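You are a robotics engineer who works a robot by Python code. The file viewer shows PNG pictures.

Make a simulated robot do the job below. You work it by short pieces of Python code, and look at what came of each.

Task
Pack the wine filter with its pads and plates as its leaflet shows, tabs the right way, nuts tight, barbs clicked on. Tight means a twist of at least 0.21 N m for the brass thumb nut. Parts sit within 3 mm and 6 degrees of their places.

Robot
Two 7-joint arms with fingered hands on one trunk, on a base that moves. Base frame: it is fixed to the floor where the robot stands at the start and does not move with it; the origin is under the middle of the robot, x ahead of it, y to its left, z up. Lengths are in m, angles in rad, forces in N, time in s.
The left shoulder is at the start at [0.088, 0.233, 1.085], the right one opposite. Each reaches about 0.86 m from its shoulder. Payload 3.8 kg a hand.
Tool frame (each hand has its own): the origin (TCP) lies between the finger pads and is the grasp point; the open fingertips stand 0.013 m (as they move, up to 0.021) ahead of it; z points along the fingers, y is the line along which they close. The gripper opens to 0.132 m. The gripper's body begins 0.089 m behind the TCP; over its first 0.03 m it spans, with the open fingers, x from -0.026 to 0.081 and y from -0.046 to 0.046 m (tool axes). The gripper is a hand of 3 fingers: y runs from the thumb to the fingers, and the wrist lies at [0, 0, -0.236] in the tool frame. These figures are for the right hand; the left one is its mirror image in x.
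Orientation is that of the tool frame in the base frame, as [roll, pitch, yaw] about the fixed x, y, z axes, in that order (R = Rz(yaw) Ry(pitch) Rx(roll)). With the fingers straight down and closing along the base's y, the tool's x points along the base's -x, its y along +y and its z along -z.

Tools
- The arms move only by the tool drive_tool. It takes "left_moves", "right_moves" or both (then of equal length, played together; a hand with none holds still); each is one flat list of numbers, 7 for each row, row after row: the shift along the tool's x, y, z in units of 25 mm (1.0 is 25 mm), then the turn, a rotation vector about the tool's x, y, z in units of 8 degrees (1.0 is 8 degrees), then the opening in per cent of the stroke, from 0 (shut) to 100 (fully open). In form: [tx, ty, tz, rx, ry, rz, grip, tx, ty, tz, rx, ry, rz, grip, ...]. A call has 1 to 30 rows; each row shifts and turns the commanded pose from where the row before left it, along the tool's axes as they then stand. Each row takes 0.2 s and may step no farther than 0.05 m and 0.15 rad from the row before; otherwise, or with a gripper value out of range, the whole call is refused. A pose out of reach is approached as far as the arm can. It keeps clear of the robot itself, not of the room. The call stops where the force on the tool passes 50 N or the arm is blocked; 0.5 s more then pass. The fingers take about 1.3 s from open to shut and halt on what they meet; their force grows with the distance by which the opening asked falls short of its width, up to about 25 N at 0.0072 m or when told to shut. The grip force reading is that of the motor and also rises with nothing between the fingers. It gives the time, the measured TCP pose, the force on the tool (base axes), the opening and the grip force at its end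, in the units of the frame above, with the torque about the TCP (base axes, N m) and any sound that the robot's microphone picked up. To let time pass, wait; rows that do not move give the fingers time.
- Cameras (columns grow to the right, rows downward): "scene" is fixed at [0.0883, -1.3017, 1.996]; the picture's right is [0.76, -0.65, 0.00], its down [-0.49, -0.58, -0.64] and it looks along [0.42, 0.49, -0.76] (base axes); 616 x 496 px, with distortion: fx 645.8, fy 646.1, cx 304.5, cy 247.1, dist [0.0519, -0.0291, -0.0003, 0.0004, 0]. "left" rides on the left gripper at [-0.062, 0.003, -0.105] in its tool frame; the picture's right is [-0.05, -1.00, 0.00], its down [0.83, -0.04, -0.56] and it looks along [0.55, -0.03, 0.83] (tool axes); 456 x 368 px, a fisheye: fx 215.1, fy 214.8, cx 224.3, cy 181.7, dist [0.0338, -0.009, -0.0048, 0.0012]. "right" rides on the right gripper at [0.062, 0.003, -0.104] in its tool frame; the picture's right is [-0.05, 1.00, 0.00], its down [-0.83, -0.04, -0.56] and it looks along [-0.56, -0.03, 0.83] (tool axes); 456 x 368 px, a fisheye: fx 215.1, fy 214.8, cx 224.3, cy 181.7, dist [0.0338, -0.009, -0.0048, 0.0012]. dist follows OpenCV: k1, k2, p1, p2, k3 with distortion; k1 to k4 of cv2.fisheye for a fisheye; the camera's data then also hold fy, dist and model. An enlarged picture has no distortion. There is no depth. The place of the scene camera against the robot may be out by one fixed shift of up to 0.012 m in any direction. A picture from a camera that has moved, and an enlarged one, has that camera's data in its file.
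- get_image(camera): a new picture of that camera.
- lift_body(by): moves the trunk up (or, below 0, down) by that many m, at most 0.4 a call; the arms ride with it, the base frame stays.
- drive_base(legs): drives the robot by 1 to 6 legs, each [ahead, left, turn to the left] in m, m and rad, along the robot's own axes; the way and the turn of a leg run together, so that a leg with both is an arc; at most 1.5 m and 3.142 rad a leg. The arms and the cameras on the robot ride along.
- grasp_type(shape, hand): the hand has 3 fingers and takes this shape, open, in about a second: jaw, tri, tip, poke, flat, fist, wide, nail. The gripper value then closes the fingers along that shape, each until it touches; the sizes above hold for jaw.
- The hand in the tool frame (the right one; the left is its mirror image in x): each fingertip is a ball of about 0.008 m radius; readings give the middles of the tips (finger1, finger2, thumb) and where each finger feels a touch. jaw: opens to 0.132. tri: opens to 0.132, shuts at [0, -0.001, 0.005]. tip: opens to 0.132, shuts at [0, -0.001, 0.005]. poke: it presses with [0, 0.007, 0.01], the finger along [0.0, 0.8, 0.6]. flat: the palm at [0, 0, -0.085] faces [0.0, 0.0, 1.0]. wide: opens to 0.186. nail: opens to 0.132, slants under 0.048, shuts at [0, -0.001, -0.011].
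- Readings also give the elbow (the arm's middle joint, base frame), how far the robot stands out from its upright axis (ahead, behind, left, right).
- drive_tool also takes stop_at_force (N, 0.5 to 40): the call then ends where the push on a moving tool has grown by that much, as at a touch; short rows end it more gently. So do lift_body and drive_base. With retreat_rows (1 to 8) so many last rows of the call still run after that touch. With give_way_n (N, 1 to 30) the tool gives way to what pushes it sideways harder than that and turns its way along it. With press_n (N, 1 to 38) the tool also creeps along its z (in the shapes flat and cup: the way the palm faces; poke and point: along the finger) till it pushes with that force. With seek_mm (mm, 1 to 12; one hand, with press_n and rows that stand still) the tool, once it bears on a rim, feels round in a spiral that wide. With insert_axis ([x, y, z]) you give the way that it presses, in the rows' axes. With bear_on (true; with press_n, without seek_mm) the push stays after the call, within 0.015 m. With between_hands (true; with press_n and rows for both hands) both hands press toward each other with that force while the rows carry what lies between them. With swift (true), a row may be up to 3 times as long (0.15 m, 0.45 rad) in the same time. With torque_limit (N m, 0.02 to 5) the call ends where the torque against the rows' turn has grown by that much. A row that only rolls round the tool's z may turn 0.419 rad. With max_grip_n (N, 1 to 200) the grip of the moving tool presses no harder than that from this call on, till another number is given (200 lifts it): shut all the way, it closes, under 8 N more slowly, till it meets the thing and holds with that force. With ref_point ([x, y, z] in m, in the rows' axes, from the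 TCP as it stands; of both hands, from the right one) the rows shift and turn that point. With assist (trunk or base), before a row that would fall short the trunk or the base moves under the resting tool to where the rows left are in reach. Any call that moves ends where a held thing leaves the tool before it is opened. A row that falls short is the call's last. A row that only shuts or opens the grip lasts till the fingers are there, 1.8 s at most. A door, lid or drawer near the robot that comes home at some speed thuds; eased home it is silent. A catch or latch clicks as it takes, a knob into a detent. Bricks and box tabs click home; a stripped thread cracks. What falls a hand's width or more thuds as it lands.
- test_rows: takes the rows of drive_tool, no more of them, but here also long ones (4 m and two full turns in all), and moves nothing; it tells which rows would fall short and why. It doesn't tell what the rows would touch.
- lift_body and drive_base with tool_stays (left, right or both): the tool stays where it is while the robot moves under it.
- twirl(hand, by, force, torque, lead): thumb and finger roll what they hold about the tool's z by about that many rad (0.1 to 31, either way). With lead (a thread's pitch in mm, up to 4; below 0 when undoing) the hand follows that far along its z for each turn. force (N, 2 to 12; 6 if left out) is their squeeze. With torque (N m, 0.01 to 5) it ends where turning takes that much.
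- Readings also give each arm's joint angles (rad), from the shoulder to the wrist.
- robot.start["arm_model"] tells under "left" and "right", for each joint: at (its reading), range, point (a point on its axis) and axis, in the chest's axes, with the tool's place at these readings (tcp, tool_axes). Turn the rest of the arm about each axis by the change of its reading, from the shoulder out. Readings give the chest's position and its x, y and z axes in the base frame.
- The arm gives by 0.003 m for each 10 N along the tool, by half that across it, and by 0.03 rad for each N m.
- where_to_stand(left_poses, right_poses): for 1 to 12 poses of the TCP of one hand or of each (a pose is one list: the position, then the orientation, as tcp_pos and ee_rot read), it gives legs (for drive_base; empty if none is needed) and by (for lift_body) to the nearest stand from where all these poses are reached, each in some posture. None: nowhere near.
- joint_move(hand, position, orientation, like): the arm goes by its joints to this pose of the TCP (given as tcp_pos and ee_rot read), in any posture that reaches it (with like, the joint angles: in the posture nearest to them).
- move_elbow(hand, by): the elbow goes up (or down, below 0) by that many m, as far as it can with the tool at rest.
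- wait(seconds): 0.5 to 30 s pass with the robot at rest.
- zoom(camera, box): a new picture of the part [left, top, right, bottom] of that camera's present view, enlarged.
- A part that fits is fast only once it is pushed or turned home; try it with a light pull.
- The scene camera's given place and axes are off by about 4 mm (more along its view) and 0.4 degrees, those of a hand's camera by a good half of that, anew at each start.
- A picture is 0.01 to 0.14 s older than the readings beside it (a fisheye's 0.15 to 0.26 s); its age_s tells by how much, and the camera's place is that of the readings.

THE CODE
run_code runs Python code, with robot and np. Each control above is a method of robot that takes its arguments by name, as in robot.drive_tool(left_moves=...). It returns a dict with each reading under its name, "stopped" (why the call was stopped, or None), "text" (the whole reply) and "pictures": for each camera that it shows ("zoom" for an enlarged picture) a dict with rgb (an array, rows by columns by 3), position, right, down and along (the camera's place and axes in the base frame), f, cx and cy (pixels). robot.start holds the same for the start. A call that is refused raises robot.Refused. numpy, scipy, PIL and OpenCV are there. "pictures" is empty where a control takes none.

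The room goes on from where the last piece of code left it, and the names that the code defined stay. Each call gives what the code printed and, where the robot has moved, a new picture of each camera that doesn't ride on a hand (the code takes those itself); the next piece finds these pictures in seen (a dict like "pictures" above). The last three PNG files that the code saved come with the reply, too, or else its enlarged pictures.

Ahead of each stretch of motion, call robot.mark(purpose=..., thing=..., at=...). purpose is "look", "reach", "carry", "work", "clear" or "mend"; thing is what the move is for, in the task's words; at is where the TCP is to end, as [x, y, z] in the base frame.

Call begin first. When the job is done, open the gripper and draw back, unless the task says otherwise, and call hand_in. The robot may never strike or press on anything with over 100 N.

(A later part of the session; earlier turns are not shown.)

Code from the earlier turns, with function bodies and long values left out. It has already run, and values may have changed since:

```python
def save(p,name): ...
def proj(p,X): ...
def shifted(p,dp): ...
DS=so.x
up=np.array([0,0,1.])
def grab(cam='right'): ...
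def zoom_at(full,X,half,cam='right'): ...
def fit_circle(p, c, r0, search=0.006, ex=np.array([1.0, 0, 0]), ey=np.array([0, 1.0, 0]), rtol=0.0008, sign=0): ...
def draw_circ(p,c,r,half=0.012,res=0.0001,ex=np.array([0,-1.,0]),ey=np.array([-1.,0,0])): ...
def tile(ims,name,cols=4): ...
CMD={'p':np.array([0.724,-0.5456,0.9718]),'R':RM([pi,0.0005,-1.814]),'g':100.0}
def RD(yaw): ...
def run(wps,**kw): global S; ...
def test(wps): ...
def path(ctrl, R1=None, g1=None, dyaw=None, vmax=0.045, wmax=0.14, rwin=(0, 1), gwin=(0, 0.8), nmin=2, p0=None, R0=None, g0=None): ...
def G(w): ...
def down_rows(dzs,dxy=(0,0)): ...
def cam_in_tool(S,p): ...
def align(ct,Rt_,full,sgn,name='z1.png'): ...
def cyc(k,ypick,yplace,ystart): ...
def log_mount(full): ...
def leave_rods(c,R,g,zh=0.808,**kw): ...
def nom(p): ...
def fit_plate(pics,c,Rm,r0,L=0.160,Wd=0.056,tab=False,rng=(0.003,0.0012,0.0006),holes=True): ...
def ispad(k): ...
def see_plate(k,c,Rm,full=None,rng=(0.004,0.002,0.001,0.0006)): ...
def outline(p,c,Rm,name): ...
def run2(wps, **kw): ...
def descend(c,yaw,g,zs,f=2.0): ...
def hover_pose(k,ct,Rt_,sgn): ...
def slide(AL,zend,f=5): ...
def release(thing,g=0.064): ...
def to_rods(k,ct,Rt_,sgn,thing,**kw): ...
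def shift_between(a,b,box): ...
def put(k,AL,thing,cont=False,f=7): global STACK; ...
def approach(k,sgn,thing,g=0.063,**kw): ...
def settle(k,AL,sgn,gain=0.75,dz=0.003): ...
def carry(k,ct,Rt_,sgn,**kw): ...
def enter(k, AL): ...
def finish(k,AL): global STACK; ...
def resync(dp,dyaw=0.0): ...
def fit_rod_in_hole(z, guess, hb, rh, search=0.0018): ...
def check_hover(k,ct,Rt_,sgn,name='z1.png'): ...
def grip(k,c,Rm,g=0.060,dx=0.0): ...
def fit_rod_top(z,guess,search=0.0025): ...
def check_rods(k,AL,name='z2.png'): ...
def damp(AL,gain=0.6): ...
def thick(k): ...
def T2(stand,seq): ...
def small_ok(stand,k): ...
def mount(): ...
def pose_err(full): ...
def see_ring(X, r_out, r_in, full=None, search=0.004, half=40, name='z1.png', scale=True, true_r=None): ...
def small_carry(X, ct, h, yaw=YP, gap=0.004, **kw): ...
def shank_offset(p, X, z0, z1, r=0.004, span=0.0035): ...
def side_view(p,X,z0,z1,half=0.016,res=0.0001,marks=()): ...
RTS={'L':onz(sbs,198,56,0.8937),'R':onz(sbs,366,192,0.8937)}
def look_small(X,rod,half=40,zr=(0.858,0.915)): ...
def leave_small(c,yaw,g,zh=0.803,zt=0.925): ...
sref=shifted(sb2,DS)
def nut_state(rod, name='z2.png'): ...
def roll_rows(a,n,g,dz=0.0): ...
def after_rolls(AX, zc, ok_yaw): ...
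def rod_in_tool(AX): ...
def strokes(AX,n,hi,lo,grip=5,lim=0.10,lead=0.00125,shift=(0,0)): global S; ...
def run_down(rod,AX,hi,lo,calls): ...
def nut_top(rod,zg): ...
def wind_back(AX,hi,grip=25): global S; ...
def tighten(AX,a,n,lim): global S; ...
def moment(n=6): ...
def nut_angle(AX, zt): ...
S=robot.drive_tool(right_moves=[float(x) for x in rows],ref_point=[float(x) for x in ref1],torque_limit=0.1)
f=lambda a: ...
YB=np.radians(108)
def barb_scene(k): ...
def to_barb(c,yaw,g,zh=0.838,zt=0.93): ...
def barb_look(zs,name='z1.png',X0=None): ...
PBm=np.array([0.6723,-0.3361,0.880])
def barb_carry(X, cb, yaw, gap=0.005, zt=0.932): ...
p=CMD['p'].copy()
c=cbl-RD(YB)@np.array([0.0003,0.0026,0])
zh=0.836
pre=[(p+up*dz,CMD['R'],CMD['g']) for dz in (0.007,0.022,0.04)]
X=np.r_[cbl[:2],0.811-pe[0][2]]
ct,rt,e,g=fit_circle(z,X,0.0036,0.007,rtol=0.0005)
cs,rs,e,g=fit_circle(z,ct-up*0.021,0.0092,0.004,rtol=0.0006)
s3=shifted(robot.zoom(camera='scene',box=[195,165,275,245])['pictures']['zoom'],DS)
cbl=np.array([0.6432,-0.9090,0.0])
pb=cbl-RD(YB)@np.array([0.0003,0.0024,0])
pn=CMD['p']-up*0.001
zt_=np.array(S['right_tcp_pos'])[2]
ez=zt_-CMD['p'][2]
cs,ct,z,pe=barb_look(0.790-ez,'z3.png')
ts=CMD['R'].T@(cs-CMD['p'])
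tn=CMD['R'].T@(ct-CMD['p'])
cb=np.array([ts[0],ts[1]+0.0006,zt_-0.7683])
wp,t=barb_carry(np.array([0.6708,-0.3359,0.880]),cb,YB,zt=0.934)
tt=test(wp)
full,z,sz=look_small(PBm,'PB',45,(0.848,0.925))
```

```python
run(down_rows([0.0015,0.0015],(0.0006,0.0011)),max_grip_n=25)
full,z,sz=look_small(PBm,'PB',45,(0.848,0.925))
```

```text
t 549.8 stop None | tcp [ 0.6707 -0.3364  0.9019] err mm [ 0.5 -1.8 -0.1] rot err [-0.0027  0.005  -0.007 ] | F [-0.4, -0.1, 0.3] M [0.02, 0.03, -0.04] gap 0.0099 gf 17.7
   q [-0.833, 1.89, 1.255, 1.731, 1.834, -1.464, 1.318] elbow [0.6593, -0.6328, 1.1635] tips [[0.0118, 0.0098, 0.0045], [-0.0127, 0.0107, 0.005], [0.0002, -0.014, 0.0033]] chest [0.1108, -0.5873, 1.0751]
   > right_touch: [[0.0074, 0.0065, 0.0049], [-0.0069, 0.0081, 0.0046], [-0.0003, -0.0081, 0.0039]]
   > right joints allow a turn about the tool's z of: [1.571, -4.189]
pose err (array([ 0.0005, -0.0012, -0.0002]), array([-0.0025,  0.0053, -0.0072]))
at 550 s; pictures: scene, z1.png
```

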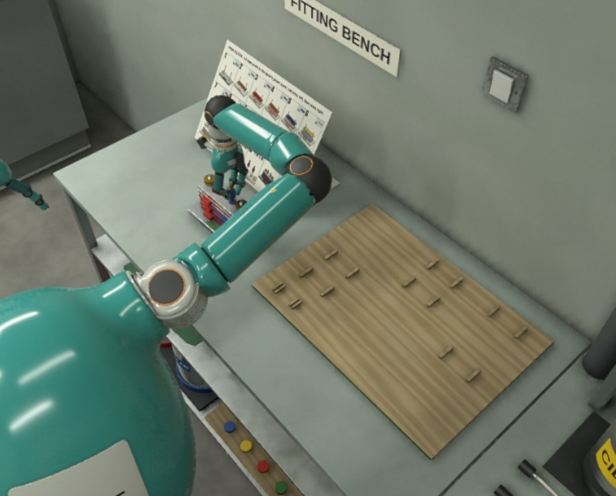

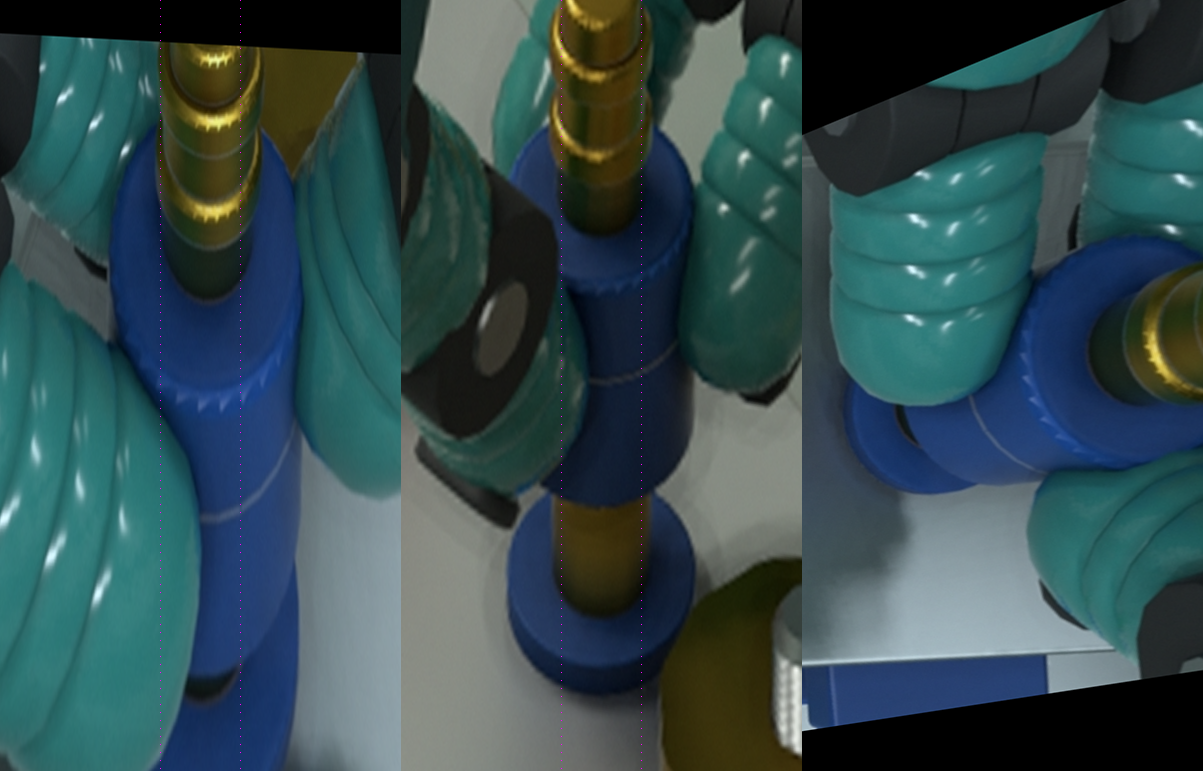

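```python
robot.mark(purpose='work',thing='blue barb',at=[float(x) for x in CMD['p']-up*0.0165])
run2(down_rows([0.002]*7),stop_at_force=4.0)
if S['stopped'] is None and S['right_contact_force'][2]<3:
    run2(down_rows([0.001]*7),stop_at_force=16.0)
full,z,sz=look_small(PBm,'PB',45,(0.848,0.925))
```

```text
t 551.7 stop None | tcp [ 0.6712 -0.3363  0.8884] err mm [ 1.  -1.7  0.4] rot err [-0.004   0.0025 -0.007 ] | F [2.3, -1.3, 1.6] M [0.01, -0.01, 0.01] gap 0.0097 gf 22.7
   q [-0.845, 1.895, 1.227, 1.74, 1.827, -1.422, 1.321] elbow [0.6632, -0.633, 1.1606] tips [[0.0118, 0.0098, 0.0045], [-0.0127, 0.0107, 0.005], [0.0002, -0.014, 0.0033]] chest [0.1109, -0.5874, 1.0751]
   > right_touch: [[0.0071, 0.0072, 0.0055], [-0.0065, 0.0079, 0.0049], [0.0006, -0.0083, 0.0034]]
   > right joints allow a turn about the tool's z of: [1.571, -4.189]
t 553.3 stop None | tcp [ 0.6699 -0.3367  0.8863] err mm [-0.3 -2.1  5.3] rot err [-0.0017  0.0022 -0.007 ] | F [3.5, -3.2, 10.6] M [-0.03, -0.07, -0.01] gap 0.0102 gf 25.1
   q [-0.846, 1.895, 1.22, 1.742, 1.826, -1.412, 1.321] elbow [0.6632, -0.633, 1.1606] tips [[0.0118, 0.009, 0.0044], [-0.0127, 0.0107, 0.005], [0.0, -0.0137, 0.0031]] chest [0.112, -0.5884, 1.0752]
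   > right_touch: [[0.0069, 0.0072, 0.0051], [-0.0074, 0.0079, 0.0061], [0.0, -0.0074, 0.004]]
   > right joints allow a turn about the tool's z of: [1.571, -4.189]
   > heard: snap
pose err (array([-0.    , -0.0017,  0.0052]), array([-0.0015,  0.0016, -0.0072]))
at 553 s; pictures: scene, z1.png
```

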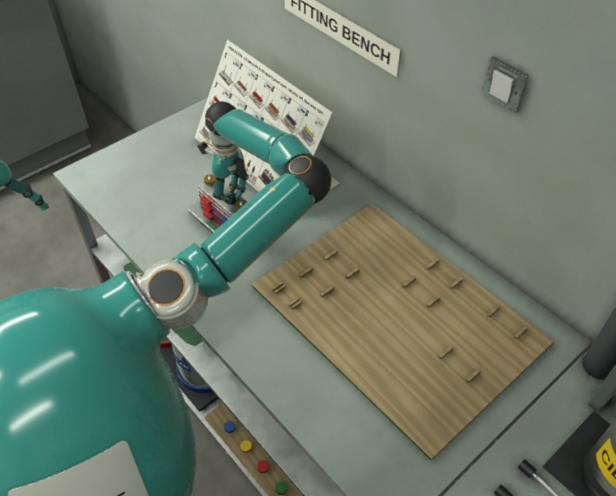

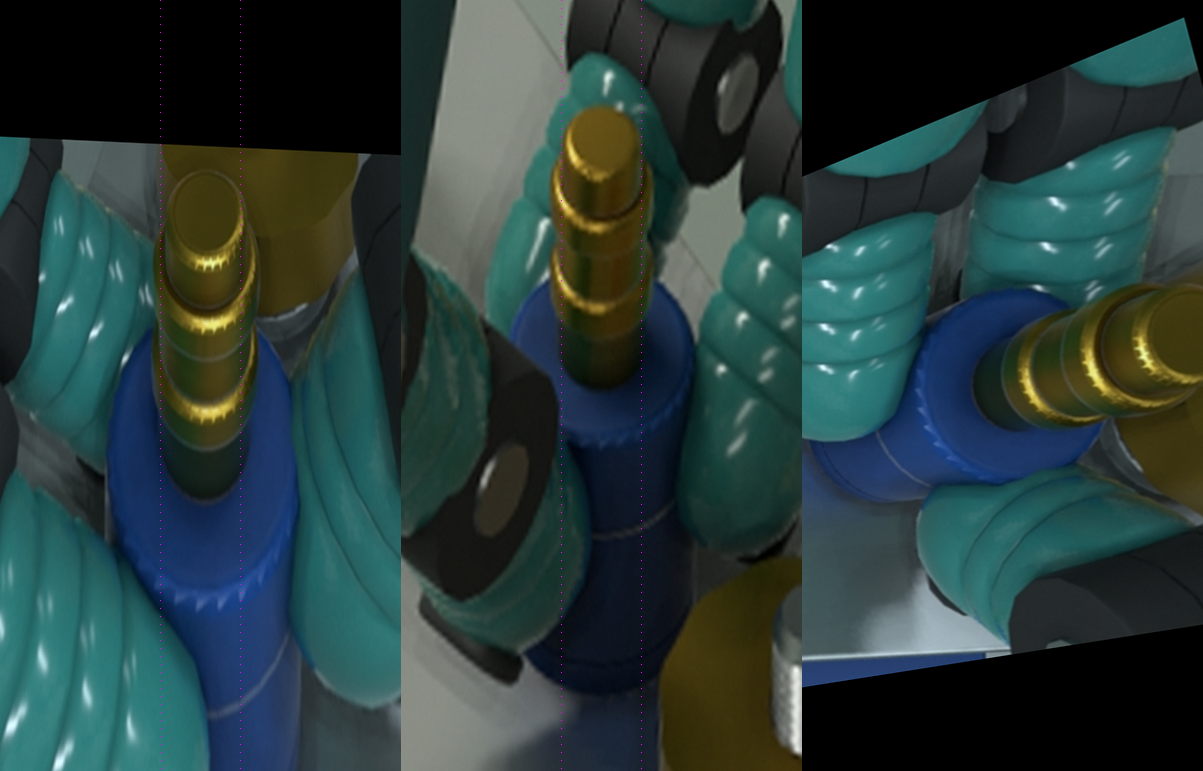

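```python
run(down_rows([-0.0025,-0.0025,-0.002,-0.0012,0,0,0]))
full,z,sz=look_small(PBm,'PB',45,(0.848,0.925))
```

```text
t 554.8 stop None | tcp [ 0.6715 -0.3364  0.8877] err mm [ 1.3 -1.8 -1.5] rot err [-0.0055  0.0041 -0.005 ] | F [0.4, -2.7, -4.4] M [-0.01, 0.03, -0.02] gap 0.0101 gf 25.0
   q [-0.841, 1.895, 1.22, 1.74, 1.829, -1.422, 1.319] elbow [0.6632, -0.633, 1.1606] tips [[0.0118, 0.009, 0.0044], [-0.0127, 0.0107, 0.005], [0.0, -0.0137, 0.0031]] chest [0.1133, -0.5877, 1.0734]
   > right_mean force: [0.68, -2.89, -4.05]
   > right_touch: [[0.0067, 0.0061, 0.0046], [-0.0072, 0.0081, 0.0052], [0.0001, -0.0081, 0.004]]
   > right joints allow a turn about the tool's z of: [1.571, -4.189]
pose err (array([ 0.0008, -0.001 , -0.0018]), array([-0.0059,  0.0048, -0.0064]))
at 555 s; pictures: scene, z1.png
```

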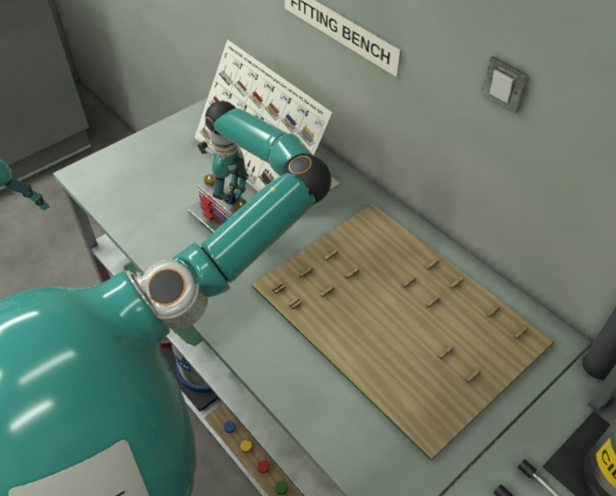

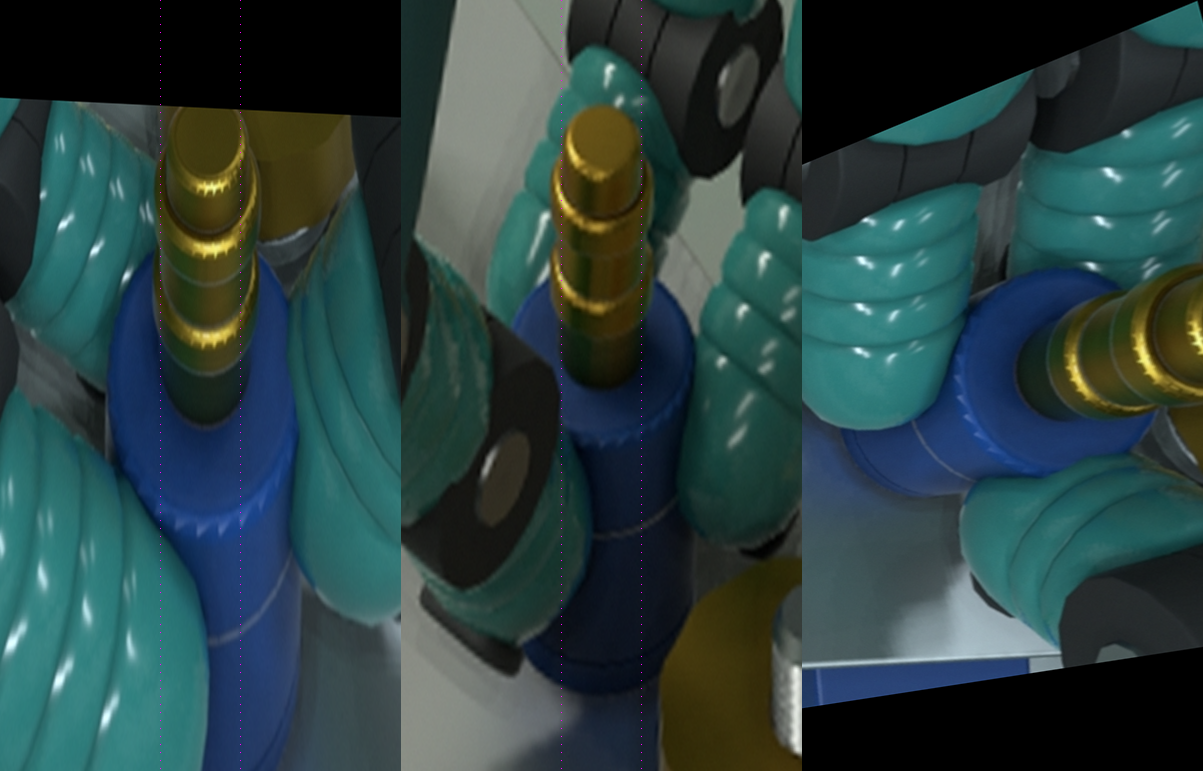

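```python
release('blue barb',0.030)
p=CMD['p'].copy(); end=np.array([0.57,-0.60,0.99])
pre=[(p+up*dz,CMD['R'],CMD['g']) for dz in (0.007,0.022,0.042)]
wp=pre+path([np.array([p[0],p[1],0.97]),end],RD(YB),100.0,gwin=(0.3,1.0),p0=pre[-1][0])
tt=test(wp); print(tt); assert tt.startswith('every row')
robot.mark(purpose='clear',thing='wine filter',at=[float(x) for x in end])
run(wp)
sf0=shifted(grab('scene'),DS); s4=shifted(robot.zoom(camera='scene',box=[185,162,280,257])['pictures']['zoom'],DS); save(s4,'z1.png')
s5=shifted(robot.zoom(camera='scene',box=[195,165,275,245])['pictures']['zoom'],DS)
print('base shift',shift_between(sref,s5,(18,262,70,320)))
s6=robot.zoom(camera='scene',box=[190,35,340,220])['pictures']['zoom']; save(s6,'z2.png')
full=grab(); z=zoom_at(nom(full),np.array([0.671,-0.31,0.84]),70); save(z,'z3.png')
```

```text
t 556.4 stop None | tcp [ 0.6714 -0.3363  0.8877] err mm [ 1.2 -1.7 -1.5] rot err [-0.0039  0.0057 -0.005 ] | F [0.2, 0.5, 0.3] M [-0.02, 0.01, 0.01] gap 0.0324 gf 0.1
   q [-0.84, 1.894, 1.218, 1.742, 1.827, -1.419, 1.319] elbow [0.6591, -0.6352, 1.1614] tips [[0.0118, 0.024, 0.0051], [-0.013, 0.0248, 0.0043], [-0.0002, -0.0233, 0.0042]] chest [0.113, -0.5875, 1.0734]
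   > right_mean force: [0.27, -0.17, 0.08]
   > right joints allow a turn about the tool's z of: [1.571, -4.189]
every row is in reach
right fingertips at the last pose, as now bent (base frame): [[0.589, -0.581, 0.985], [0.596, -0.604, 0.985], [0.547, -0.607, 0.986]]
t 559.3 stop None | tcp [ 0.5698 -0.6008  0.9913] err mm [-0.2 -0.8  1.3] rot err [-0.0033  0.0038 -0.005 ] | F [-0.1, -0.8, -0.8] M [0.01, -0.01, 0.0] gap 0.1197 gf 0.0
   q [-0.876, 1.051, 1.866, 2.435, 2.103, -1.937, 1.34] elbow [0.5664, -0.871, 1.1046] tips [[0.0121, 0.0705, 0.0061], [-0.0129, 0.0694, 0.0057], [0.0006, -0.0735, 0.0041]] chest [0.1129, -0.5876, 1.0738]
   > right joints allow a turn about the tool's z of: [1.745, -4.363]
base shift (0, 0, 1.0)
at 559 s; pictures: scene, z1.png, z2.png, z3.png
```

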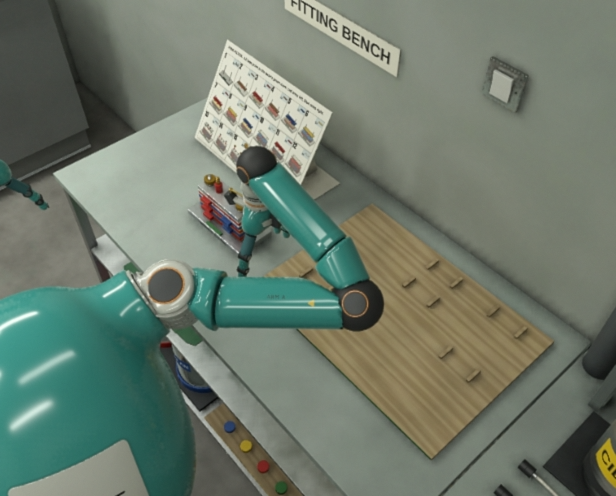

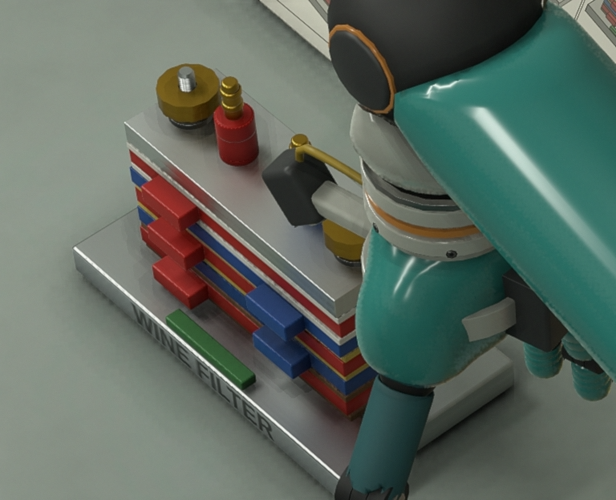

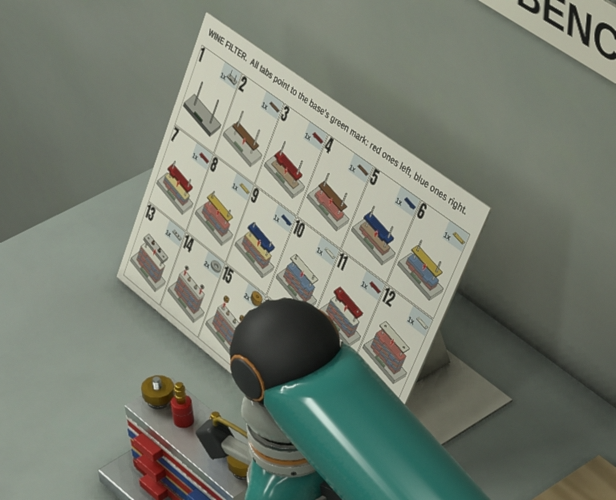

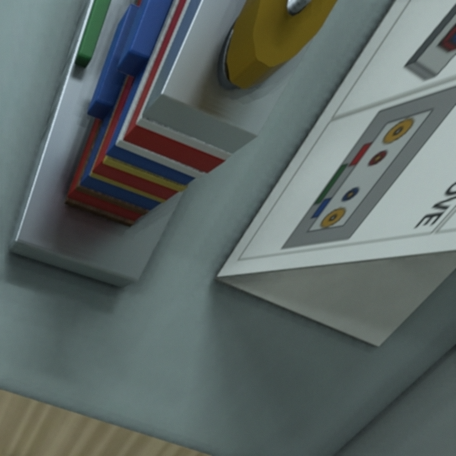

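```python
ims=[]
for k in ('PR','PB'):
    X=RTS[k].copy(); X[2]=0.911
    sz=shifted(zoom_at(sf0,X-up*0.012,14,'scene'),DS); c,r,e,g=fit_circle(sz,X,0.0036,0.003,rtol=0.0005); print(k,'tip off its place, mm',np.round((c-X)*1000,2),r,g)
    ims.append(side_view(sz,X,0.858,0.925,half=0.02))
tile(ims,'z1.png')
fl=grab('left'); save(fl,'z2.png'); print(proj(fl,np.array([0.671,-0.31,0.86])))
u,v=proj(fl,np.array([0.671,-0.31,0.86]))
if 0<u<456 and 0<v<368: save(zoom_at(fl,np.array([0.671,-0.31,0.86]),45,'left'),'z3.png')
```

```text
PR tip off its place, mm [0.05 0.05 0.  ] 0.0037223678438363128 0.6777777777777778
PB tip off its place, mm [ 0.15 -0.38  0.  ] 0.003781514940374345 0.8555555555555555
[454.8059 143.6148]
at 559 s; pictures: z1.png, z2.png, z3.png
```

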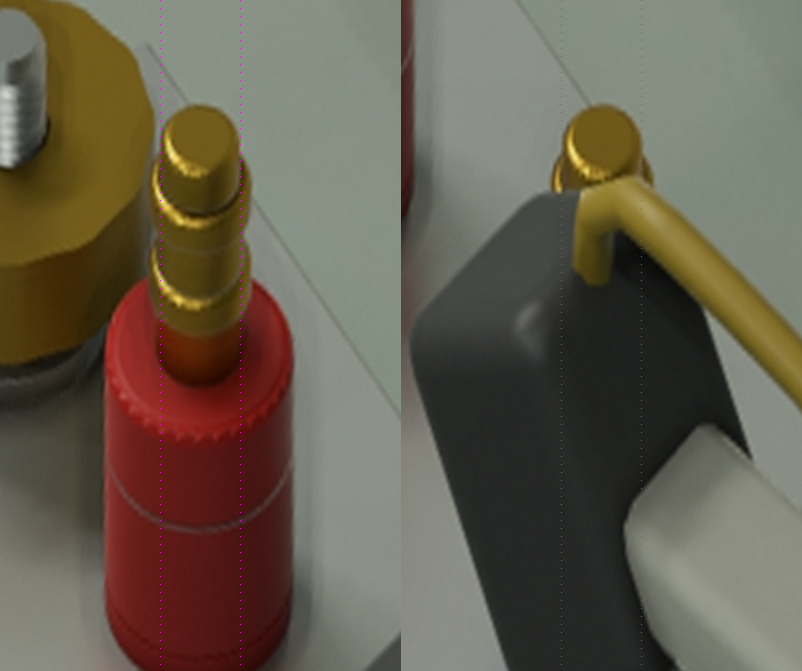

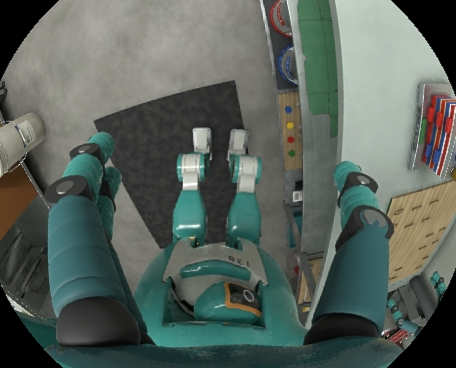

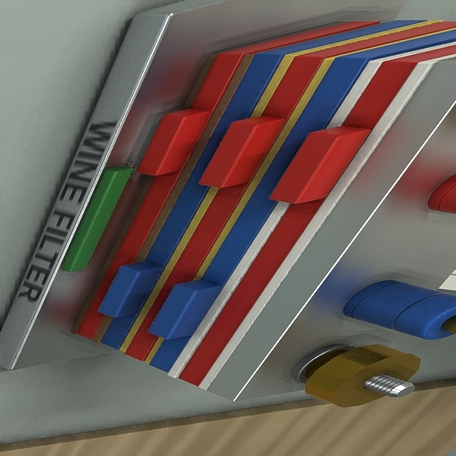

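Request:
hand_in()

```text
Handed in.
```

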